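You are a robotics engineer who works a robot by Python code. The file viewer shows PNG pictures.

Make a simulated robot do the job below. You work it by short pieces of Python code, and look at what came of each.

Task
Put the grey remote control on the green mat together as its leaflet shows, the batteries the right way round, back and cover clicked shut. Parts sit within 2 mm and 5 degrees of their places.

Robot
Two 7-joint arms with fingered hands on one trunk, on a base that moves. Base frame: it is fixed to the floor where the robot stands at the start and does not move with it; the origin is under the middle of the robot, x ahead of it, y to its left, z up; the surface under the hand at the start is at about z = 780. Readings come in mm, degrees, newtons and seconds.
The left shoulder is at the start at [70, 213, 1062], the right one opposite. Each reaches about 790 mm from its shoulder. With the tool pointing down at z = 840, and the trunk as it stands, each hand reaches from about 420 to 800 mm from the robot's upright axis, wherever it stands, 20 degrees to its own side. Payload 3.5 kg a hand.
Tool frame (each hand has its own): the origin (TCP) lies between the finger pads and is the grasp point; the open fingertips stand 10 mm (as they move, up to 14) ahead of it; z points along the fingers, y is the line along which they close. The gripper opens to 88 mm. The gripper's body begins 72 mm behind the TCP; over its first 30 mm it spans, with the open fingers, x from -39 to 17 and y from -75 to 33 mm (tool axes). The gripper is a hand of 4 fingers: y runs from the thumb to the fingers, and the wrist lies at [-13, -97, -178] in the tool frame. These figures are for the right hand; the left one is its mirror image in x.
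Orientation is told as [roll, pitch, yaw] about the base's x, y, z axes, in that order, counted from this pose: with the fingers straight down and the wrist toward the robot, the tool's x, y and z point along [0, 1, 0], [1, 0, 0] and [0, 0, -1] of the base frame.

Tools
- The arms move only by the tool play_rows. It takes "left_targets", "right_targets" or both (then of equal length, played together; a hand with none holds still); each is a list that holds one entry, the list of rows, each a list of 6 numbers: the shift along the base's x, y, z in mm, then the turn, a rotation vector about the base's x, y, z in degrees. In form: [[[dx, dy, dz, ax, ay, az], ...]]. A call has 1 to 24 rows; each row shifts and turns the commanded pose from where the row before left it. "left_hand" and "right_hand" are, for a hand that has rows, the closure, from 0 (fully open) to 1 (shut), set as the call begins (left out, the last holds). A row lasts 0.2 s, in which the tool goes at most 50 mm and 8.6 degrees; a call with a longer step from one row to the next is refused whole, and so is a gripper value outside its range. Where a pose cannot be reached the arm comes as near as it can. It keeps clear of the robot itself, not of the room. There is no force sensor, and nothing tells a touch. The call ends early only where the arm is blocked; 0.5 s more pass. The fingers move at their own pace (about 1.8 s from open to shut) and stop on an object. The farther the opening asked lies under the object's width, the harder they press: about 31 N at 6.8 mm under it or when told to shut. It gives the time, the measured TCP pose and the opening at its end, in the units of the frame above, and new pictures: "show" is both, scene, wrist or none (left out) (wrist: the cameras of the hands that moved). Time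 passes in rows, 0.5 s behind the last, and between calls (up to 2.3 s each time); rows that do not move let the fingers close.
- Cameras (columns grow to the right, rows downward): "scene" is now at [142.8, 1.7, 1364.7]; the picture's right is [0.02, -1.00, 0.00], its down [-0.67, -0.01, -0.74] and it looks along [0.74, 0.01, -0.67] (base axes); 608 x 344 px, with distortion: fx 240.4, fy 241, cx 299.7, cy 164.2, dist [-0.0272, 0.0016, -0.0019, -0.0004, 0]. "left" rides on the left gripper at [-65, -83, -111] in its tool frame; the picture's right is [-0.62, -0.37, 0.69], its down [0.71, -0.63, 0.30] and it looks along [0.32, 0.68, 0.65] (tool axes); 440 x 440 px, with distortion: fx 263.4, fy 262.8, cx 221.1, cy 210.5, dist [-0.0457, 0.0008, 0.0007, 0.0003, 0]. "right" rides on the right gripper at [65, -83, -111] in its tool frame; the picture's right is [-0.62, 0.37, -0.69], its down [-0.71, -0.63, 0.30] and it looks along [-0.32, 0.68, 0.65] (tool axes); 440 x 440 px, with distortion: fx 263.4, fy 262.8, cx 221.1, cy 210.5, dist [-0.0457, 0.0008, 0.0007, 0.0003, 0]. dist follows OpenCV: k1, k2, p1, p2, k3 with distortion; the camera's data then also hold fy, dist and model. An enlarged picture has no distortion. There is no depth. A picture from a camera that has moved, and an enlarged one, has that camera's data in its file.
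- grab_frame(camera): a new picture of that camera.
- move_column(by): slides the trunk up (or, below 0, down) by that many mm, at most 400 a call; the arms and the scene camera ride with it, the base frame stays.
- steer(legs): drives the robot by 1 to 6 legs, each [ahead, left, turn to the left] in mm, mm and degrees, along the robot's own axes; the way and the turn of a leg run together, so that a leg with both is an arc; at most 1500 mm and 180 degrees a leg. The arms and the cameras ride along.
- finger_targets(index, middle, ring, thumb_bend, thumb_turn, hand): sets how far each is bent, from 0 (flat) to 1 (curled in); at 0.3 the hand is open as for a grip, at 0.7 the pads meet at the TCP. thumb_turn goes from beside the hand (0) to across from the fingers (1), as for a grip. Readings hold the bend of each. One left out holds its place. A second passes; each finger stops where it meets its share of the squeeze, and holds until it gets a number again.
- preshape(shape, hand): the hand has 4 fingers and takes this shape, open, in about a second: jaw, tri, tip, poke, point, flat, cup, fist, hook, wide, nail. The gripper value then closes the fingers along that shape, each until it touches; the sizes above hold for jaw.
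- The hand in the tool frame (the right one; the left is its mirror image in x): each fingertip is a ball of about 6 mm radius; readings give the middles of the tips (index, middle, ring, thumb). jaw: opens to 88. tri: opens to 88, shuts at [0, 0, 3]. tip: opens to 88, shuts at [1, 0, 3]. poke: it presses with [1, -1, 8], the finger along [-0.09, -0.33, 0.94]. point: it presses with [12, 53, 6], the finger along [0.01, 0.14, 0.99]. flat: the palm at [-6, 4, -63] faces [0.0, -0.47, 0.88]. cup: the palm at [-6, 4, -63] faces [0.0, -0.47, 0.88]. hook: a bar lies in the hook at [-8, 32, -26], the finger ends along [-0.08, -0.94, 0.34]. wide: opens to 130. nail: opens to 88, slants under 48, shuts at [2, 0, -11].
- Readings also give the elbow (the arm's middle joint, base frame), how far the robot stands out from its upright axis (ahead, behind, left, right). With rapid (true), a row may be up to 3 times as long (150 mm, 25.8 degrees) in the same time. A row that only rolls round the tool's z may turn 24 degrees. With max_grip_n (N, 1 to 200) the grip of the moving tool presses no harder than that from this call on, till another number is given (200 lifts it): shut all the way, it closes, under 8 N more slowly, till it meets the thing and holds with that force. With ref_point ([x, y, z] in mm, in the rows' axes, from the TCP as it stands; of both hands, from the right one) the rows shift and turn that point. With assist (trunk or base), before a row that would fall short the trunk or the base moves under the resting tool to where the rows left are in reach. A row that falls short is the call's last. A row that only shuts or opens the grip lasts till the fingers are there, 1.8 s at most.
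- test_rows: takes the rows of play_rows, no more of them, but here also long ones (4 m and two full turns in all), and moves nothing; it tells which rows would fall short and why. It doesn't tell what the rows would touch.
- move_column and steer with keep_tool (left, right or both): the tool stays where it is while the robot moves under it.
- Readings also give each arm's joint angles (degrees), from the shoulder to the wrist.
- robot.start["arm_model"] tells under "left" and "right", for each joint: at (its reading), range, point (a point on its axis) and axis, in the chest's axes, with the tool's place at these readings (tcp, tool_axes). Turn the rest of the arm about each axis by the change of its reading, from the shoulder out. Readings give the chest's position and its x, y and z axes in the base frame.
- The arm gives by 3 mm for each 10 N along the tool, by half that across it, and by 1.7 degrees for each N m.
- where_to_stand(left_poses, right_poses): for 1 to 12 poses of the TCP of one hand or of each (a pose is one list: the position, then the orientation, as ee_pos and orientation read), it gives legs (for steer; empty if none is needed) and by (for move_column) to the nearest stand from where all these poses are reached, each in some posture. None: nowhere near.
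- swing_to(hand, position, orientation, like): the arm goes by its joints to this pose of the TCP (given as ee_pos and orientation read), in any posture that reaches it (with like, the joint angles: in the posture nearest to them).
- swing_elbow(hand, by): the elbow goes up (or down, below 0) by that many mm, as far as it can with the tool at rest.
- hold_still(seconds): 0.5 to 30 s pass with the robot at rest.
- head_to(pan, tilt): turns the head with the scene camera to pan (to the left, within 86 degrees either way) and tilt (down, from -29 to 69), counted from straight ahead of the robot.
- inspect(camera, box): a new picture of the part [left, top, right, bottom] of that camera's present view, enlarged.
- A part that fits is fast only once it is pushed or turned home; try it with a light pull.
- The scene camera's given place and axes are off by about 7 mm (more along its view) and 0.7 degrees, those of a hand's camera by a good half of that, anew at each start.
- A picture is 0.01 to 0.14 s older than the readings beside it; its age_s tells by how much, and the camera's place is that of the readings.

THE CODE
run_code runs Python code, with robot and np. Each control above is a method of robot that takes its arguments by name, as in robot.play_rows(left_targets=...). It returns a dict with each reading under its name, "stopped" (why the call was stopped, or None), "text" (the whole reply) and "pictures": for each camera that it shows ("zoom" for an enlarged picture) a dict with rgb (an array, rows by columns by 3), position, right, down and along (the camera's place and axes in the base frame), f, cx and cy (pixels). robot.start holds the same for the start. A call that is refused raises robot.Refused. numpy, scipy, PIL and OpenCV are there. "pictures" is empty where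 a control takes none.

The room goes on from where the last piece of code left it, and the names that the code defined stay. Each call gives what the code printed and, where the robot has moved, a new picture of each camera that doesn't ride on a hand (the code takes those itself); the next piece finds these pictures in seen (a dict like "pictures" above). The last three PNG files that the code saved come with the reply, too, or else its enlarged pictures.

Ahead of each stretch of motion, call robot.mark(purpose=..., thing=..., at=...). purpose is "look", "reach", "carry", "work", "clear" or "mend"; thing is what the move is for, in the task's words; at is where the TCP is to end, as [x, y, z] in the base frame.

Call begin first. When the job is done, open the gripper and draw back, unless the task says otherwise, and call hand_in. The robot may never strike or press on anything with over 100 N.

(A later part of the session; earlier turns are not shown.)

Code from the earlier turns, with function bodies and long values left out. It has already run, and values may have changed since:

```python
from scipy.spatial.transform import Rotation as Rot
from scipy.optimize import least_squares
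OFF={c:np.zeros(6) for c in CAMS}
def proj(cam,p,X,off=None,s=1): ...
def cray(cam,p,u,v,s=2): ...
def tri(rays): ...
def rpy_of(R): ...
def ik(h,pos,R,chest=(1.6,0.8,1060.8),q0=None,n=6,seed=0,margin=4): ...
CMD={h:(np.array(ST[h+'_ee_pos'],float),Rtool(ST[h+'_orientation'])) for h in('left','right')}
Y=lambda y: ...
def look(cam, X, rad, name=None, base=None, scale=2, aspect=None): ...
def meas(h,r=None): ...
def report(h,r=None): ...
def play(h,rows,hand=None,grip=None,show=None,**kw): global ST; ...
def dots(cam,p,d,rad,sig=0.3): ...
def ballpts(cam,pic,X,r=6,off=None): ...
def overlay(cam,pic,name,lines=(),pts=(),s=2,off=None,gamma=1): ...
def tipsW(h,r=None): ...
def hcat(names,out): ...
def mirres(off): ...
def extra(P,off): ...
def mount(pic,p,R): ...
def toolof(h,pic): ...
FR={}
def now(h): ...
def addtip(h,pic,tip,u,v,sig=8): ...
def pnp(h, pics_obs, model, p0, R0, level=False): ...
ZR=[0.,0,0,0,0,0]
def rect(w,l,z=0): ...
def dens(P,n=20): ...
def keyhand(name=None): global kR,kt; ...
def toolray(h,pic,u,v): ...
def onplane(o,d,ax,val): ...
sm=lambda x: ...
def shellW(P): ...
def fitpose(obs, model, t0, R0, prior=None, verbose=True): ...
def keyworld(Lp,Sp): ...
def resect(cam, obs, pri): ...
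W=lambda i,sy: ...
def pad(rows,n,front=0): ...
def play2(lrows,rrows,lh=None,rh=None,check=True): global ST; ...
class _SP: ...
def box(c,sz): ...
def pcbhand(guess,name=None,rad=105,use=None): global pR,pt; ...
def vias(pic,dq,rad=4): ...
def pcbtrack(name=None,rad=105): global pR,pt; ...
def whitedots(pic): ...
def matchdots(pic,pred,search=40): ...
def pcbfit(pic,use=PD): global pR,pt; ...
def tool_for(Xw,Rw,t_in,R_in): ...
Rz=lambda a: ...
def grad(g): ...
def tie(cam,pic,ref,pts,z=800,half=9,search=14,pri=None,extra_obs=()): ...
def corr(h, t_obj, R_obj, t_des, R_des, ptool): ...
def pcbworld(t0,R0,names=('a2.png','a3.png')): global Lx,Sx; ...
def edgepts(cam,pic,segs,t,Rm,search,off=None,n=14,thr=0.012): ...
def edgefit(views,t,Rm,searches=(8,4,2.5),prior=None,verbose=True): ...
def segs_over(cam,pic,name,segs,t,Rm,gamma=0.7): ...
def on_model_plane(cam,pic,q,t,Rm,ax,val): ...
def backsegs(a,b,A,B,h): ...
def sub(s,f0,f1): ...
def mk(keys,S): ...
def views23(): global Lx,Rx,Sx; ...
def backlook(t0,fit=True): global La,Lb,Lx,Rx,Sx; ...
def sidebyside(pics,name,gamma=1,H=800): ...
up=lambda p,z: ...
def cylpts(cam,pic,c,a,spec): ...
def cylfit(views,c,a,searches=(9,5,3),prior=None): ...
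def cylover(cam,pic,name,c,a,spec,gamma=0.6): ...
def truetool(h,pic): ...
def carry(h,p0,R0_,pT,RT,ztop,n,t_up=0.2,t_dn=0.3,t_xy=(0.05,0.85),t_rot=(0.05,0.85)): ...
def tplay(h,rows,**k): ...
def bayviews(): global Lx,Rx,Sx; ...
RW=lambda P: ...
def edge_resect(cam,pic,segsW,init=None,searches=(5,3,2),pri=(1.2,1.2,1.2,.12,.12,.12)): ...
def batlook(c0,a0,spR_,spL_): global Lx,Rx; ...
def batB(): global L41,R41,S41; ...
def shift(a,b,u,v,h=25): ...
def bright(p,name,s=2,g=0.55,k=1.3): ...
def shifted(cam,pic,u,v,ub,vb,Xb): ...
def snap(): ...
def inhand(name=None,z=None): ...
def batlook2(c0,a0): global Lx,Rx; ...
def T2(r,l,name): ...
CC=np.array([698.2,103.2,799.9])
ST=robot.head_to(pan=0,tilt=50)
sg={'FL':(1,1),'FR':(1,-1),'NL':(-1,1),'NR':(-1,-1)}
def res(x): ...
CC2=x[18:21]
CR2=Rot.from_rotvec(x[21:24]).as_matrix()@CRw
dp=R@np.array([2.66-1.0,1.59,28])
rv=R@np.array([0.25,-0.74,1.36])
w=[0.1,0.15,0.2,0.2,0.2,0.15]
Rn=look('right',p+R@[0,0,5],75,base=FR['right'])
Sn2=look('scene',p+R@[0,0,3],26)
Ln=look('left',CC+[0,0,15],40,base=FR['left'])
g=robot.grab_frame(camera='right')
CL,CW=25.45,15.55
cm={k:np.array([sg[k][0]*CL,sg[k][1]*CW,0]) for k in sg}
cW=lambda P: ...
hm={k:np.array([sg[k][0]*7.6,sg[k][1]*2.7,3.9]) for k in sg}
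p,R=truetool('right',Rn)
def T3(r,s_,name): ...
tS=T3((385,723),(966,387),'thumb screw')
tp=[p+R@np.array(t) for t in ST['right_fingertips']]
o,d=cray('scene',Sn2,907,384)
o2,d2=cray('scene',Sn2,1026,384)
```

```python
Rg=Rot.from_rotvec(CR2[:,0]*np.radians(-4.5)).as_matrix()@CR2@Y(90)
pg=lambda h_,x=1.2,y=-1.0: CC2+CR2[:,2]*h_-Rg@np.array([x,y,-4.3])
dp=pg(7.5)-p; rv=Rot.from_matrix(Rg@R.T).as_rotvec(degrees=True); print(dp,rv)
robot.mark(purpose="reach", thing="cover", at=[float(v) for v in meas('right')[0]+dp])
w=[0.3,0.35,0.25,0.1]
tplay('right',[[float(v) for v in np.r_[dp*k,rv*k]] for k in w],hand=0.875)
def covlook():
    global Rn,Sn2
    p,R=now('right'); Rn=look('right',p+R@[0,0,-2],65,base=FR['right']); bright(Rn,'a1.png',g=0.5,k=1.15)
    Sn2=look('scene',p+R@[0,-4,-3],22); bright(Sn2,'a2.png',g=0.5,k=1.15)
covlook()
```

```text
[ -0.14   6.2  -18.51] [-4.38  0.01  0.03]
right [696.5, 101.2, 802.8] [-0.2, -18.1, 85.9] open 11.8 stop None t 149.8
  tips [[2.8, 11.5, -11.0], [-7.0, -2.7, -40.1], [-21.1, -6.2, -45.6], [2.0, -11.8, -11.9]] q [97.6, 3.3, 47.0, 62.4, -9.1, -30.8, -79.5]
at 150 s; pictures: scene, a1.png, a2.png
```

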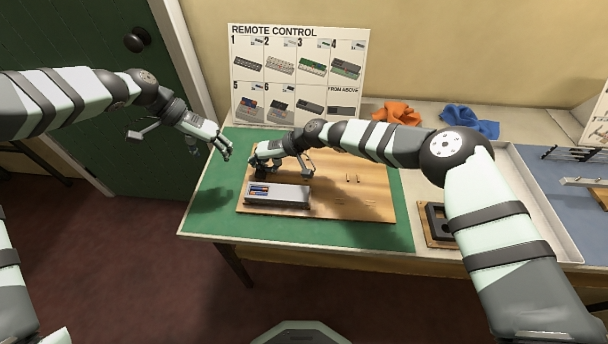

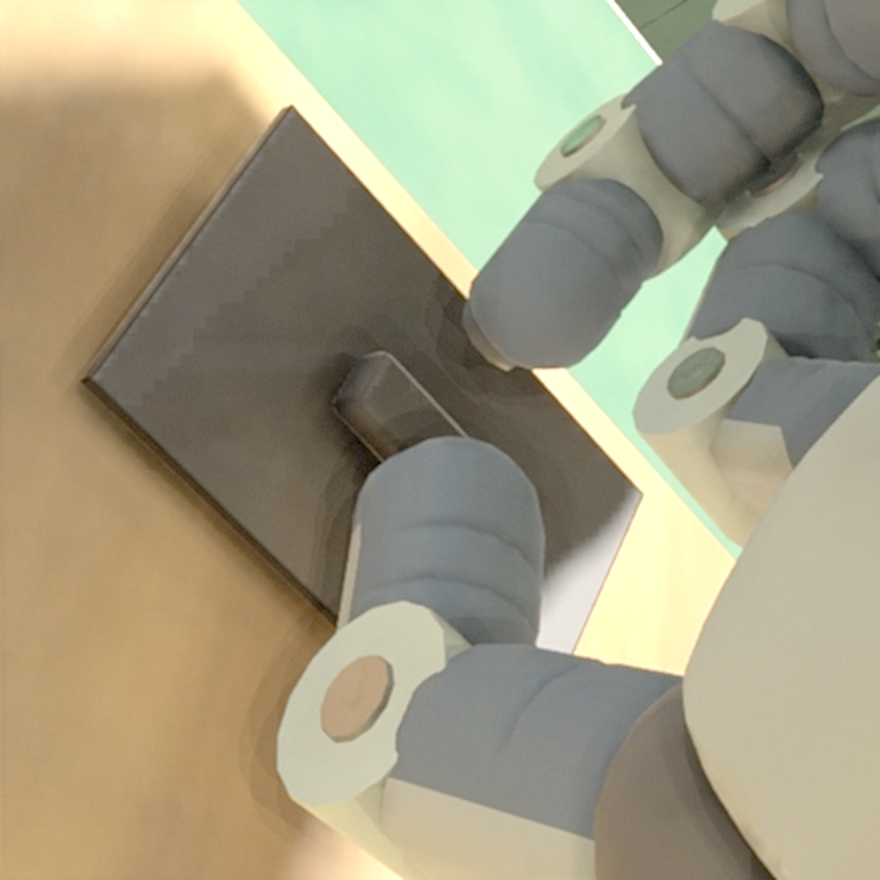

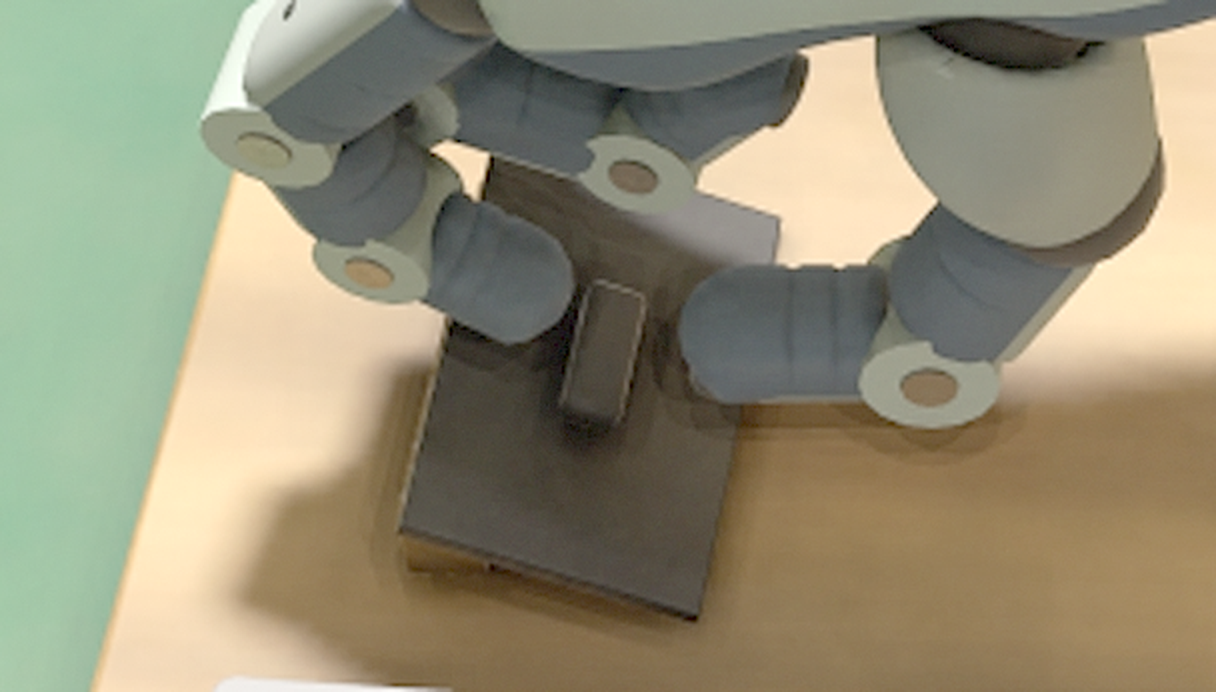

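```python
resect('right',[(Rn,cW(cm['NL']),(291,105),1),(Rn,cW(cm['NR']),(86,378),1),(Rn,cW(cm['FL']),(643,494),1),(Rn,cW(hm['NL']),(385,352),3)],[3,3,3,.2,.2,.2])
resect('scene',[(Sn2,cW(cm['NL']),(400,526),1),(Sn2,cW(cm['NR']),(700,611),1),(Sn2,cW(cm['FR']),(779,217),1)],[3,3,3,.2,.2,.2])
p,R=truetool('right',Rn); print('tool in cover',CR2.T@(p-CC2),'cover in tool',R.T@(CC2-p),Rot.from_matrix(R.T@CR2@Y(90)).as_rotvec(degrees=True))
tS=T3((357,698),(929,387),'thumb screw'); iS=T3((582,136),(368,272),'index screw')
iB=T3((543,298),(509,279),'index ball'); tB=T3((449,527),(748,332),'thumb ball')
overlay('right',Rn,'a1.png',[],list(ballpts('right',Rn,iB,6.2))+list(ballpts('right',Rn,tB,6.7)),gamma=0.5)
overlay('scene',Sn2,'a2.png',[],list(ballpts('scene',Sn2,iB,6.2))+list(ballpts('scene',Sn2,tB,6.7)),gamma=0.5)
z=look('right',iB+R@[0,-4,5],20,base=FR['right']); bright(z,'a3.png',g=0.5,k=1.2)
```

```text
resect right [ 1.04  3.41  1.76  0.23 -0.2  -0.26] res [-0.5 -1.   0.7  1.2 -0.4 -0.3  0.2 -0.3]
resect scene [ 0.14 -1.24 -0.93 -0.02 -0.01  0.18] res [-0.1 -1.   0.2  0.9 -0.1  0.1]
tool in cover [1.71 0.7  1.89] cover in tool [ 1.71 -0.54  1.94] [-4.58 -0.02  0.2 ]
thumb screw tool [  8.54 -32.05 -18.11] cover [ -6.72 -29.84  22.5 ] world [689.19  66.72 807.96] [0.29 0.29]
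index screw tool [  8.82  24.22 -14.01] cover [-7.19 25.93 13.92] world [692.47 121.4  821.48] [0.12 0.12]
index ball tool [  3.48  10.49 -11.23] cover [-1.81 12.04 12.25] world [697.02 108.88 814.63] [0.15 0.15]
thumb ball tool [  3.7  -13.78 -12.8 ] cover [ -1.94 -12.02  15.75] world [695.28  85.38 808.61] [0.02 0.02]
at 150 s; pictures: a1.png, a2.png, a3.png
```

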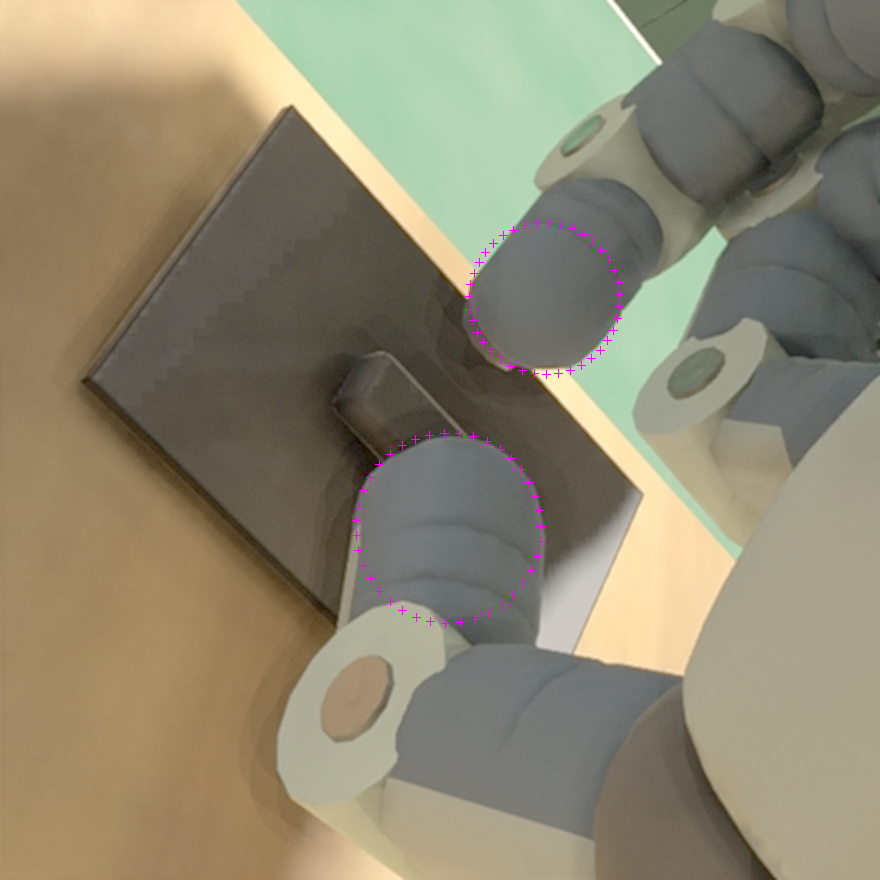

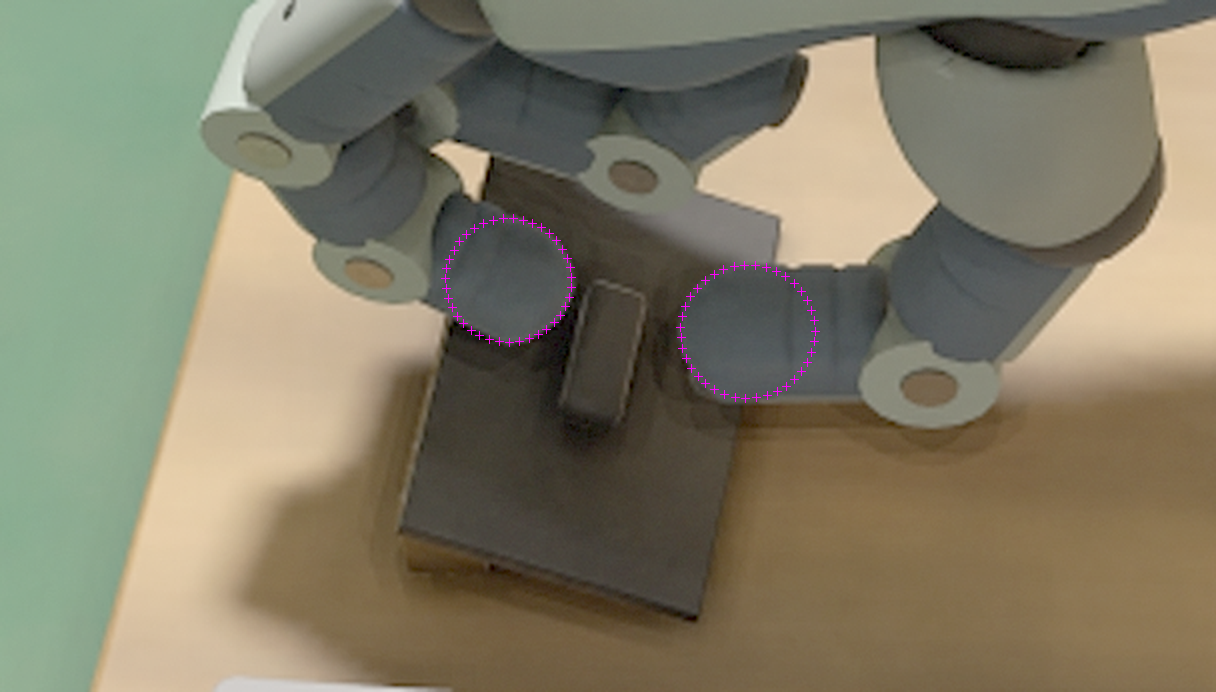

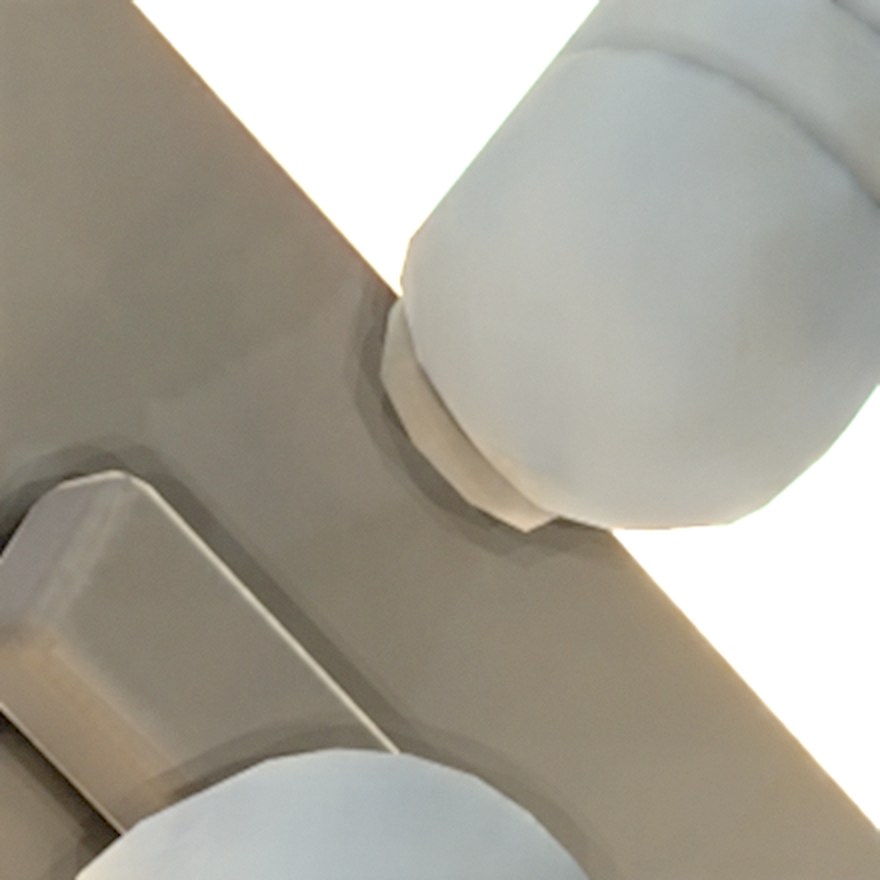

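```python
piv=cW([-1.85,0,8]); dR=Rot.from_rotvec(CR2[:,0]*np.radians(3.3)).as_matrix()
dp=piv+dR@(p-piv)-p+CR2@[1.7,0,-7.4]; rv=CR2[:,0]*3.3; print(dp)
robot.mark(purpose="reach", thing="cover", at=[float(v) for v in meas('right')[0]+dp])
play('right',[[float(v) for v in np.r_[dp*k,rv*k2]] for k,k2 in((0.5,0.7),(0.35,0.3),(0.15,0))])
covlook()
```

```text
[ 1.95  3.02 -6.64]
right [697.2, 103.7, 795.9] [-0.1, -21.4, 85.5] open 11.8 stop None t 150.7
  tips [[2.8, 11.5, -11.0], [-7.0, -2.7, -40.1], [-21.1, -6.2, -45.6], [2.0, -11.8, -11.9]] q [94.6, 4.1, 48.0, 61.1, -12.0, -30.4, -80.4]
at 151 s; pictures: scene, a1.png, a2.png
```

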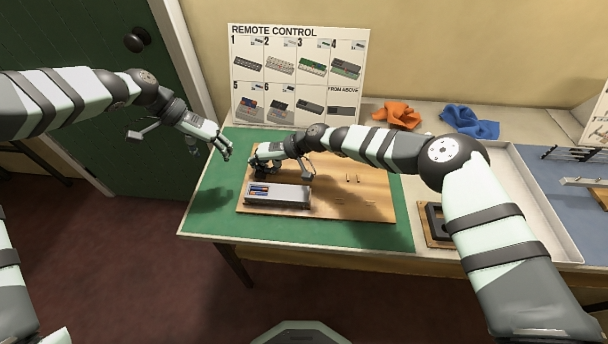

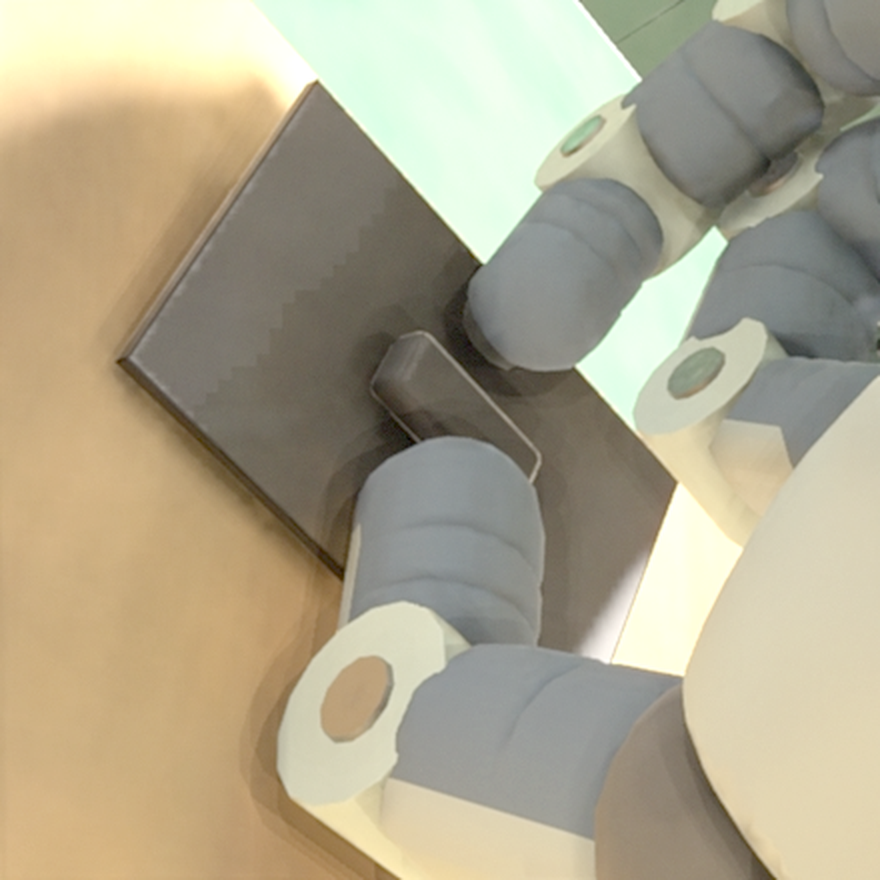

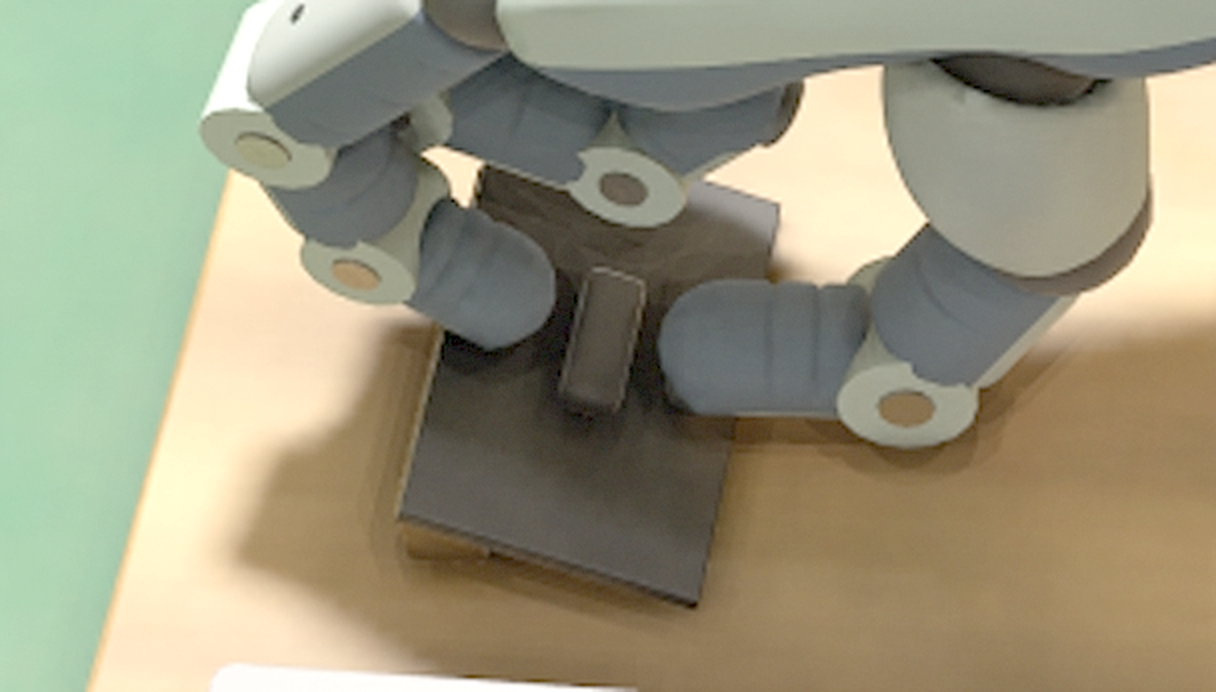

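```python
iB_t=R.T@(iB-p); tB_t=R.T@(tB-p); tS_t=R.T@(tS-p)
resect('right',[(Rn,cW(cm['NL']),(318,82),1),(Rn,cW(cm['NR']),(123,358),1),(Rn,cW(hm['FL']),(541,458),2.5),(Rn,cW(hm['NL']),(424,331),2.5)],[3,3,3,.2,.2,.2])
resect('scene',[(Sn2,cW(cm['NL']),(400,511),1),(Sn2,cW(cm['NR']),(700,598),1),(Sn2,cW(cm['FR']),(780,204),1)],[3,3,3,.2,.2,.2])
p,R=truetool('right',Rn); print('tool in cover',CR2.T@(p-CC2),'cover in tool',R.T@(CC2-p),Rot.from_matrix(R.T@CR2@Y(90)).as_rotvec(degrees=True))
for n,v in(('index',iB_t),('thumb',tB_t),('hinge',tS_t)): print(n,CR2.T@(p+R@v-CC2),(p+R@v)[2])
tS=T3((357,698),(906,408),'thumb screw'); iS=T3((582,136),(355,274),'index screw')
iB=T3((543,299),(492,285),'index ball'); tB=T3((449,527),(726,347),'thumb ball')
z=look('right',iB+R@[0,-4,5],20,base=FR['right']); bright(z,'a3.png',g=0.5,k=1.0)
now('left'); Ln=look('left',CC+[0,0,5],30,base=FR['left']); bright(Ln,'a2.png',g=0.5,k=1.15)
```

```text
resect right [ 2.7   2.82  2.33  0.27 -0.28 -0.48] res [-1.7 -1.2  1.5  1.3 -0.2 -0.6 -0.   0. ]
resect scene [ 0.14 -0.74 -0.85  0.04 -0.02  0.04] res [-0.  -0.4  0.1  0.5 -0.1 -0.1]
tool in cover [ 2.92  1.43 -4.32] cover in tool [ 2.91 -1.52 -4.29] [-1.25  0.01 -0.06]
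index [-0.56 12.17  6.68] 809.5383572044437
thumb [ -0.81 -12.06   8.78] 802.1591216212403
hinge [ -5.67 -30.21  14.48] 800.4183074461399
thumb screw tool [  8.12 -31.7  -17.51] cover [ -5.24 -29.87  13.88] world [690.93  69.89 799.99] [0.27 0.27]
index screw tool [  8.67  24.61 -13.62] cover [-5.72 26.34  8.75] world [694.12 123.66 816.88] [0.04 0.04]
index ball tool [  3.16  10.9  -10.7 ] cover [-0.23 12.56  6.13] world [698.82 111.59 809.19] [0.09 0.09]
thumb ball tool [  3.35 -13.34 -12.17] cover [ -0.45 -11.64   8.14] world [697.03  88.55 801.73] [0.08 0.08]
at 151 s; pictures: a3.png, a2.png
```

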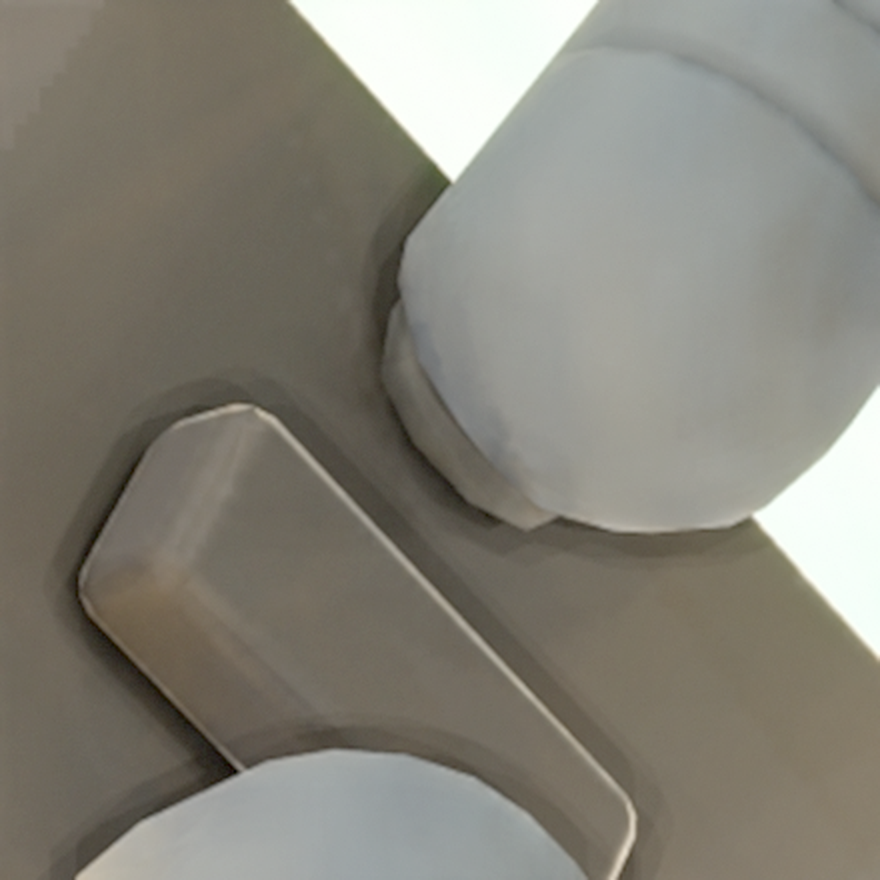

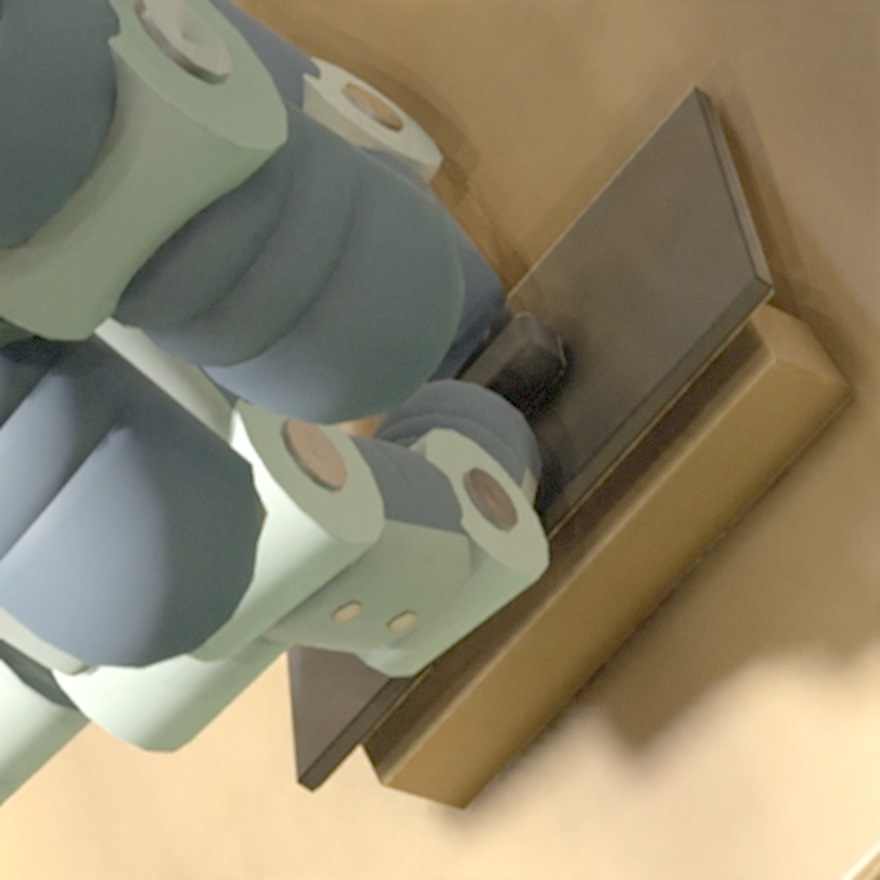

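```python
piv=cW([0,8,0]); dR=Rot.from_rotvec(CR2[:,0]*np.radians(1.3)).as_matrix()
dp=piv+dR@(p-piv)-p+CR2@[0.3,-0.2,-1.0]; rv=CR2[:,0]*1.3; print(dp)
robot.mark(purpose="reach", thing="cover", at=[float(v) for v in meas('right')[0]+dp])
play('right',[[float(v) for v in np.r_[dp,rv]]])
play('right',[ZR,ZR],hand=1.0,grip=7)
covlook()
z=look('right',iB+R@[0,-7,5],24,base=FR['right']); bright(z,'a3.png',g=0.5,k=1.0)
```

```text
[ 0.33  0.33 -1.1 ]
right [698.2, 105.1, 796.2] [-0.2, -22.9, 85.6] open 11.2 stop None t 151.2
  tips [[1.7, 11.8, -10.3], [-7.0, -2.7, -40.1], [-21.1, -6.2, -45.6], [2.0, -11.8, -11.9]] q [93.9, 4.7, 48.3, 61.1, -13.1, -30.3, -81.0]
right [698.3, 105.1, 796.1] [-0.2, -22.9, 85.6] open 2.1 stop None t 152.8
  tips [[3.1, 5.9, -9.9], [-7.1, -3.2, -45.1], [-20.5, -6.1, -51.3], [2.1, -8.0, -11.9]] q [93.9, 4.7, 48.3, 61.0, -13.1, -30.4, -80.9]
at 153 s; pictures: scene, a1.png, a2.png, a3.png
```

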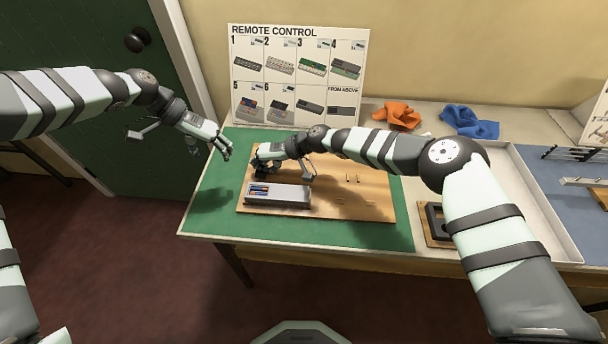

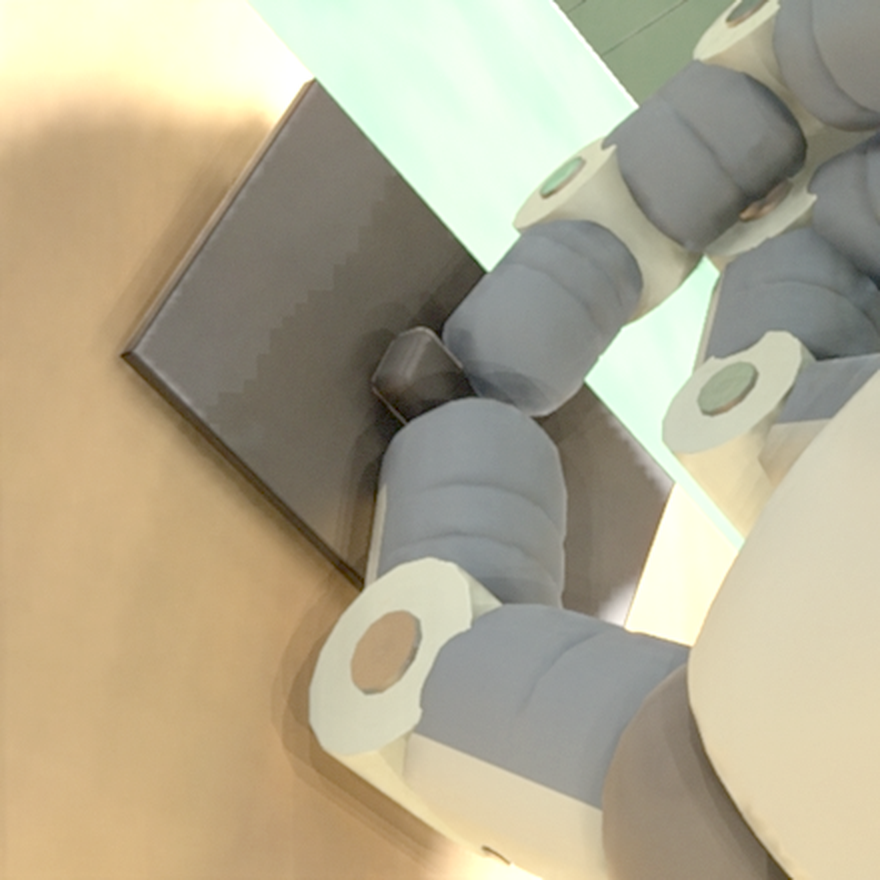

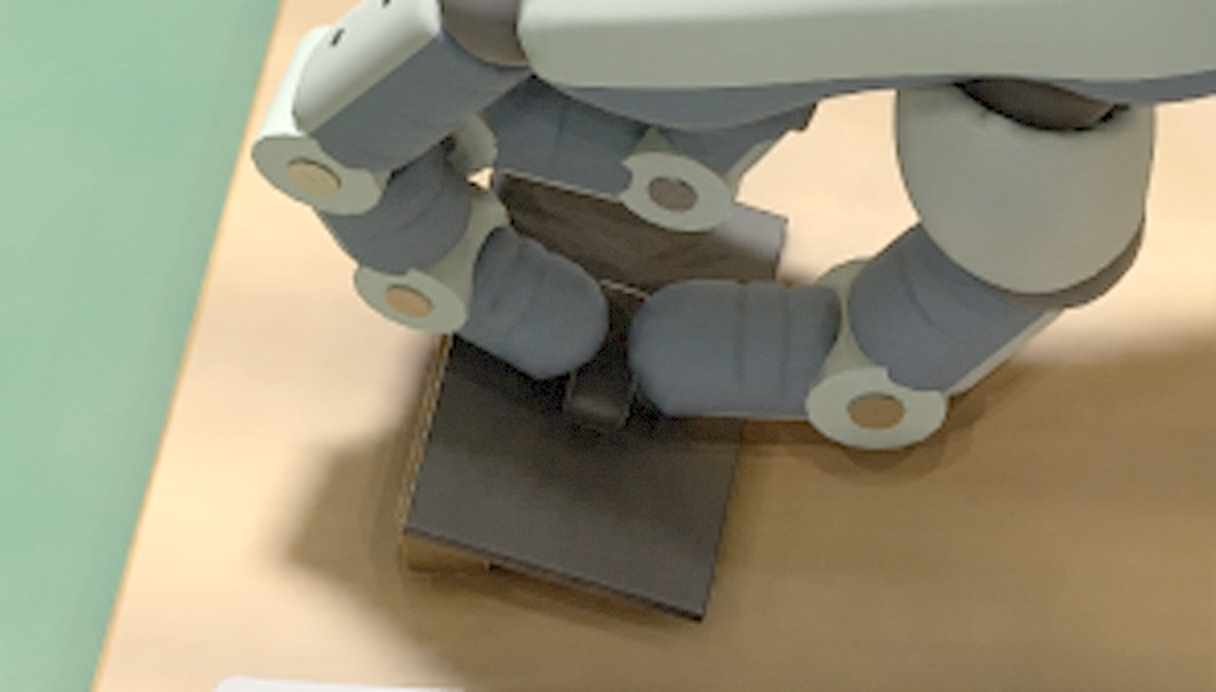

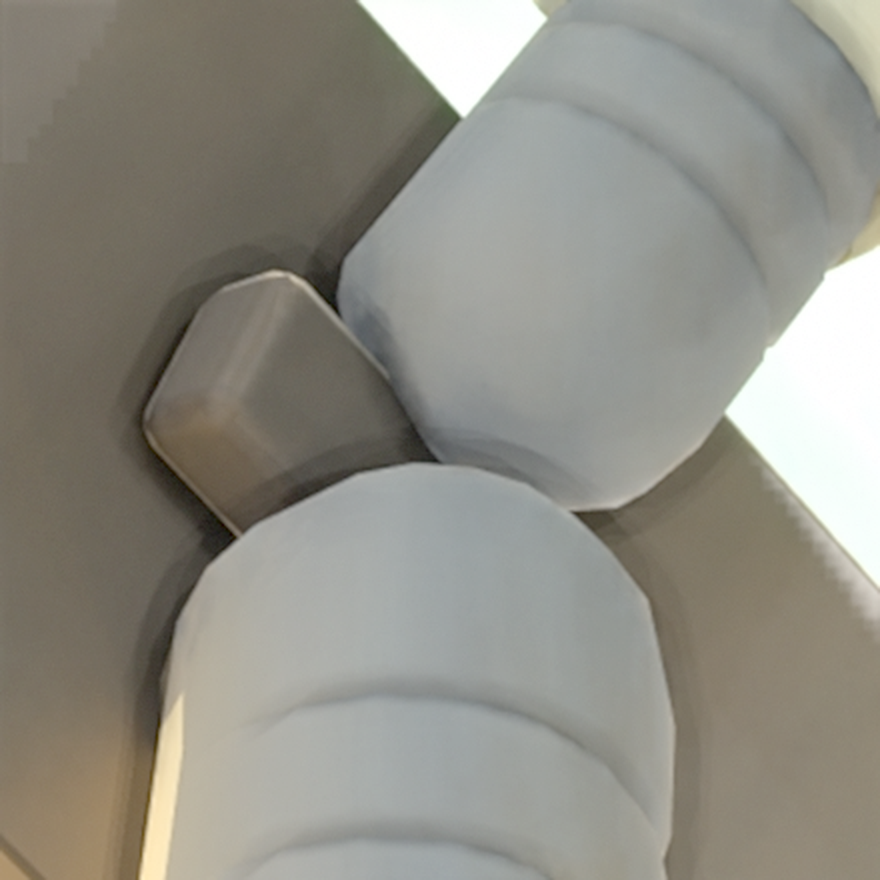

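```python
u=CR2[:,2]*0.5+np.array([0,0,0.5]); u/=np.linalg.norm(u)
robot.mark(purpose="carry", thing="cover", at=[float(v) for v in meas('right')[0]+u*14])
play('right',[[float(v) for v in np.r_[u*k,0,0,0]] for k in (2,4,5,3)])
covlook()
now('left'); Ln=look('left',CC+[0,-2,10],30,base=FR['left']); bright(Ln,'a3.png',g=0.5,k=1.15)
```

```text
right [698.0, 102.3, 808.6] [-0.1, -22.7, 85.6] open 2.1 stop None t 154.0
  tips [[3.7, 6.3, -9.6], [-6.7, -1.6, -48.9], [-20.9, -3.8, -54.6], [2.1, -8.0, -11.9]] q [95.8, 5.4, 48.4, 62.9, -12.8, -30.2, -80.2]
at 154 s; pictures: scene, a1.png, a2.png, a3.png
```

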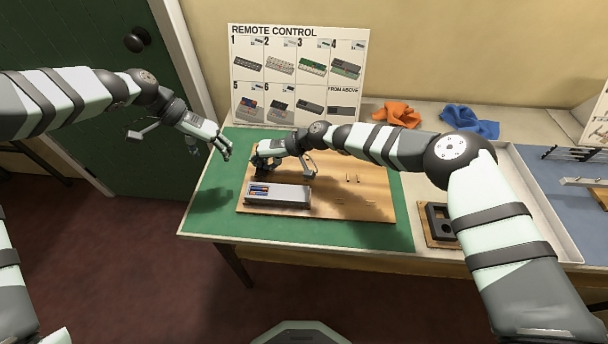

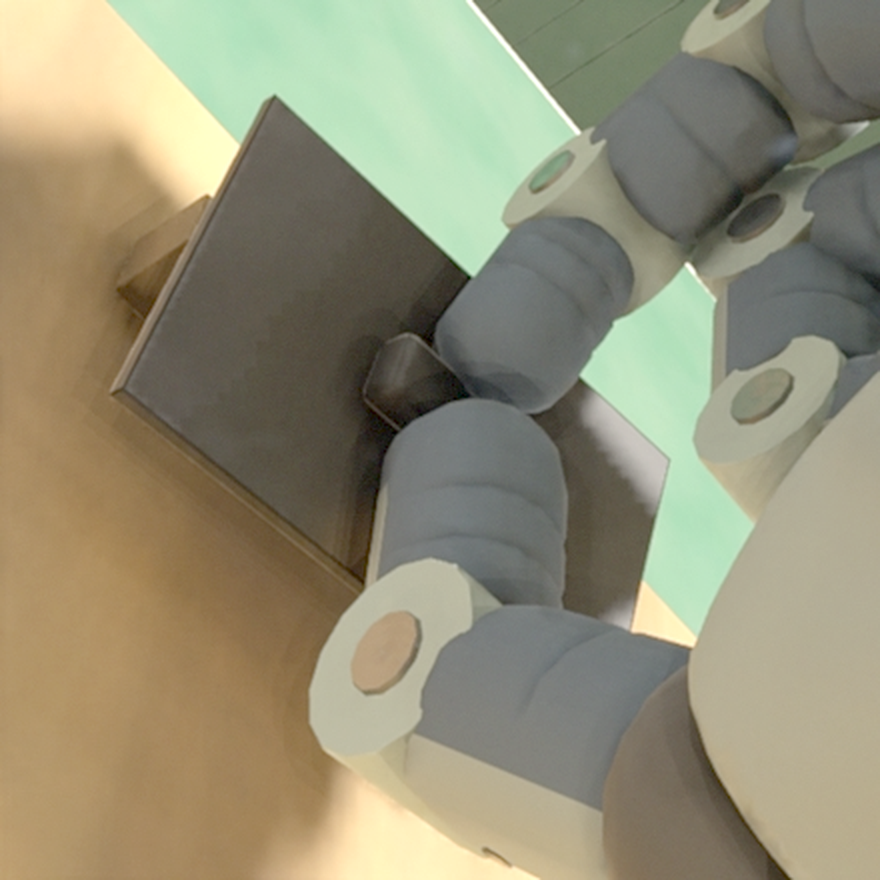

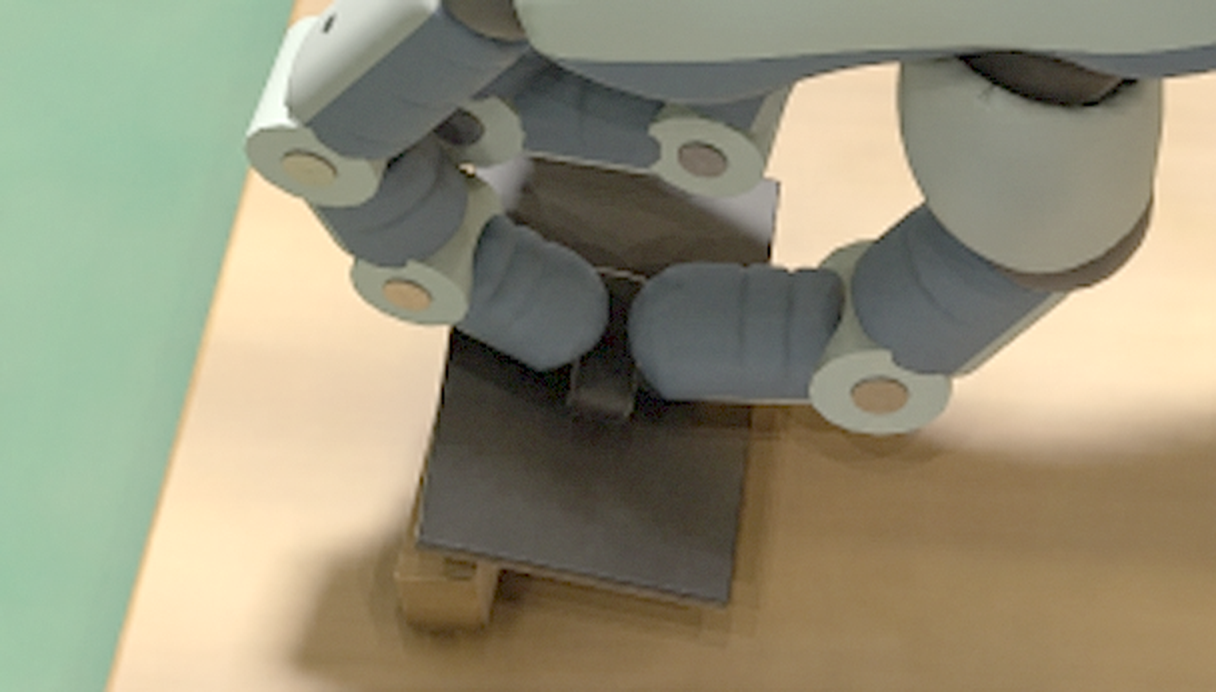

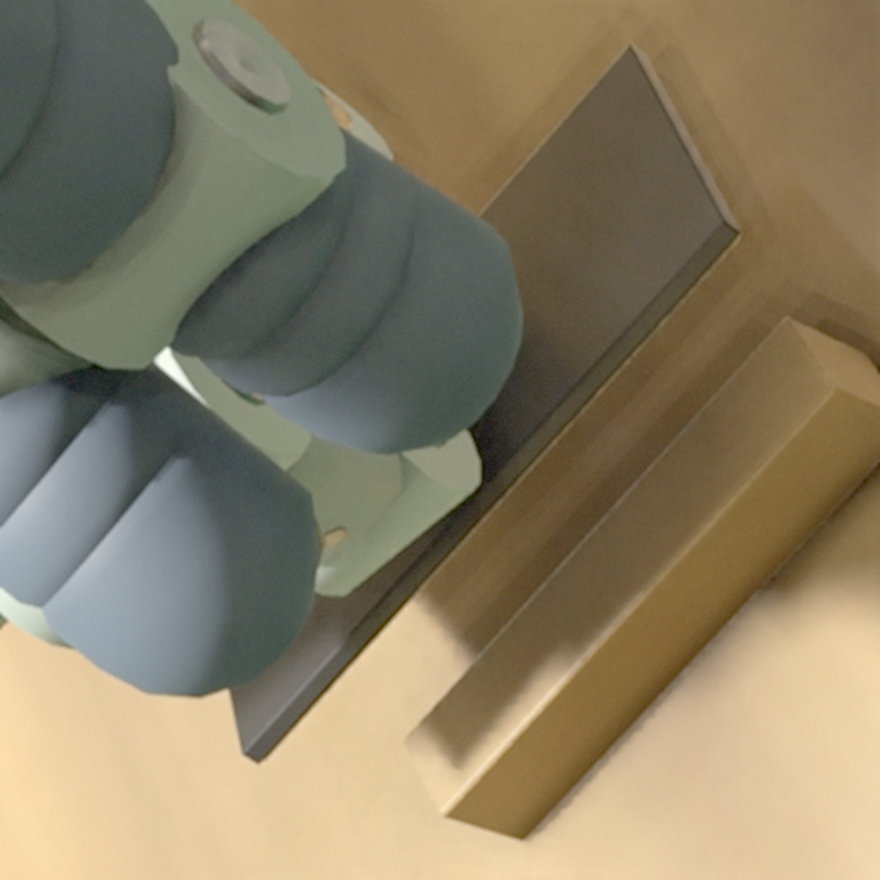

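```python
p,R=toolof('right',Rn)
cm2=dict(cm); cm2.update({k+'b':v+[0,0,-1.4] for k,v in cm.items()}); cm2.update({'h'+k:v for k,v in hm.items()})
oR={'NL':(276,96),'NR':(124,387),'FL':(670,459),'NRb':(111,393),'hNL':(414,333)}
t1,R1=fitpose([('right',Rn,oR,1)],cm2,p+R@[3,-1,-4],R@Y(90).T)
print('mono in tool',R.T@(t1-p),Rot.from_matrix(R.T@R1@Y(90)).as_rotvec(degrees=True))
# with scene and left, each free to shift sideways
oS={'NL':(419,539),'NR':(729,597),'FR':(778,181)}; oL={'NR':(630,46),'NL':(724,221),'FL':(245,752),'NLb':(741,233),'FLb':(259,763)}
def covfit(obs,t0,R0,free=2.5):
    def res(x):
        Rm=Rot.from_rotvec(x[3:6]).as_matrix()@R0; r=[]
        for i,(c,pic,d) in enumerate(obs):
            o=np.r_[x[6+3*i:9+3*i],0,0,0]; r.append((proj(c,pic,np.array([x[:3]+Rm@cm2[n] for n in d]),OFF[c]+o,2)-np.array(list(d.values()))).ravel()/1.2); r.append(o[:3]/(0.01 if i==0 else free))
        return np.concatenate(r)
    s=least_squares(res,np.r_[t0,np.zeros(3+3*len(obs))]); Rm=Rot.from_rotvec(s.x[3:6]).as_matrix()@R0; print('rms',np.std(s.fun).round(2),s.x[6:]); return s.x[:3],Rm
t1,R1=covfit([('right',Rn,oR),('scene',Sn2,oS),('left',Ln,oL)],t1,R1)
tin=R.T@(t1-p); Rin=R.T@R1; print('in tool',tin,Rot.from_matrix(Rin@Y(90)).as_rotvec(degrees=True),'world',t1,Rot.from_matrix(R1).as_euler('xyz',degrees=True))
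BC=RW([47.25,0,0]); RT=Rz(-93.6) if Rz(0).shape==(3,3) else None
pT,RTt=tool_for(BC+[0,0,12],RT,tin,Rin); print(BC,pT,rpy_of(RTt))
o=ik('right',pT-[2.5,0,12],RTt,chest=ST['chest position'],q0=[115.6,-20,63.8,81.9,69.9,6.6,17.7],n=4,margin=1); print(o[0])
```

```text
fit rms 0.78 pos [694.41 100.92 810.71] rpy [18.62 -4.24 -1.57]
mono in tool [ 3.13 -1.72 -4.37] [ 4.04 -2.63 -4.1 ]
rms 0.98 [ 0.    0.   -0.   -0.95  1.17 -3.35  2.21  0.37 -0.31]
in tool [ 3.21 -1.75 -4.44] [ 3.67 -2.23 -4.48] world [694.32 100.88 810.76] [18.98 -4.01 -1.08]
[617.87  98.06 820.5 ] [619.44  94.77 828.05] [ 2.37 -3.58 -8.16]
(np.float64(0.004573496098227998), np.float64(0.9879521100439588), array([113.9 , -20.99,  61.96,  86.  ,  70.38,  12.77,  26.38]))
at 154 s; pictures: none, as the robot has not moved
```

```python
p0,R0=meas('right'); p0=0.5*(p0+p)
pT,RTt=tool_for(BC+[-2.0,0.5,10],RT,tin,Rin)
rows=carry('right',p0,R0,pT,RTt,842,17,t_up=0.3,t_dn=0.3,t_xy=(0.15,0.88),t_rot=(0.0,0.92))
t=robot.test_rows(right_targets=[rows+[[0,0,-10,0,0,0],[0,0,-8,0,0,0]]]); print(t['text'])
if 'every row' in t['text']:
    robot.mark(purpose="carry", thing="cover", at=[float(v) for v in pT])
    play('right',rows)
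    p,R=now('right'); Rx=look('right',p+R@[5,0,2],80,base=FR['right']); now('left'); Lx=look('left',shellW([0,47,22]),50,base=FR['left'])
    bright(Rx,'a1.png',g=0.55,k=1.05); bright(Lx,'a2.png',g=0.55,k=1.05)
```

```text
max [ 9.69  0.95 10.31  0.9   1.47  7.36]
every row is in reach
right fingertips at the last pose, as now bent (base frame): [[623.0, 98.0, 818.0], [611.0, 87.0, 856.0], [606.0, 73.0, 860.0], [609.0, 98.0, 819.0]]
right [617.9, 93.6, 825.9] [2.1, -3.6, -8.2] open 2.2 stop None t 157.7
  tips [[4.4, 5.5, -11.0], [-6.7, -1.6, -48.9], [-21.2, -3.6, -55.0], [2.9, -8.0, -11.0]] q [112.4, -19.3, 66.7, 85.6, 75.1, 15.0, 24.1]
at 158 s; pictures: scene, a1.png, a2.png
```

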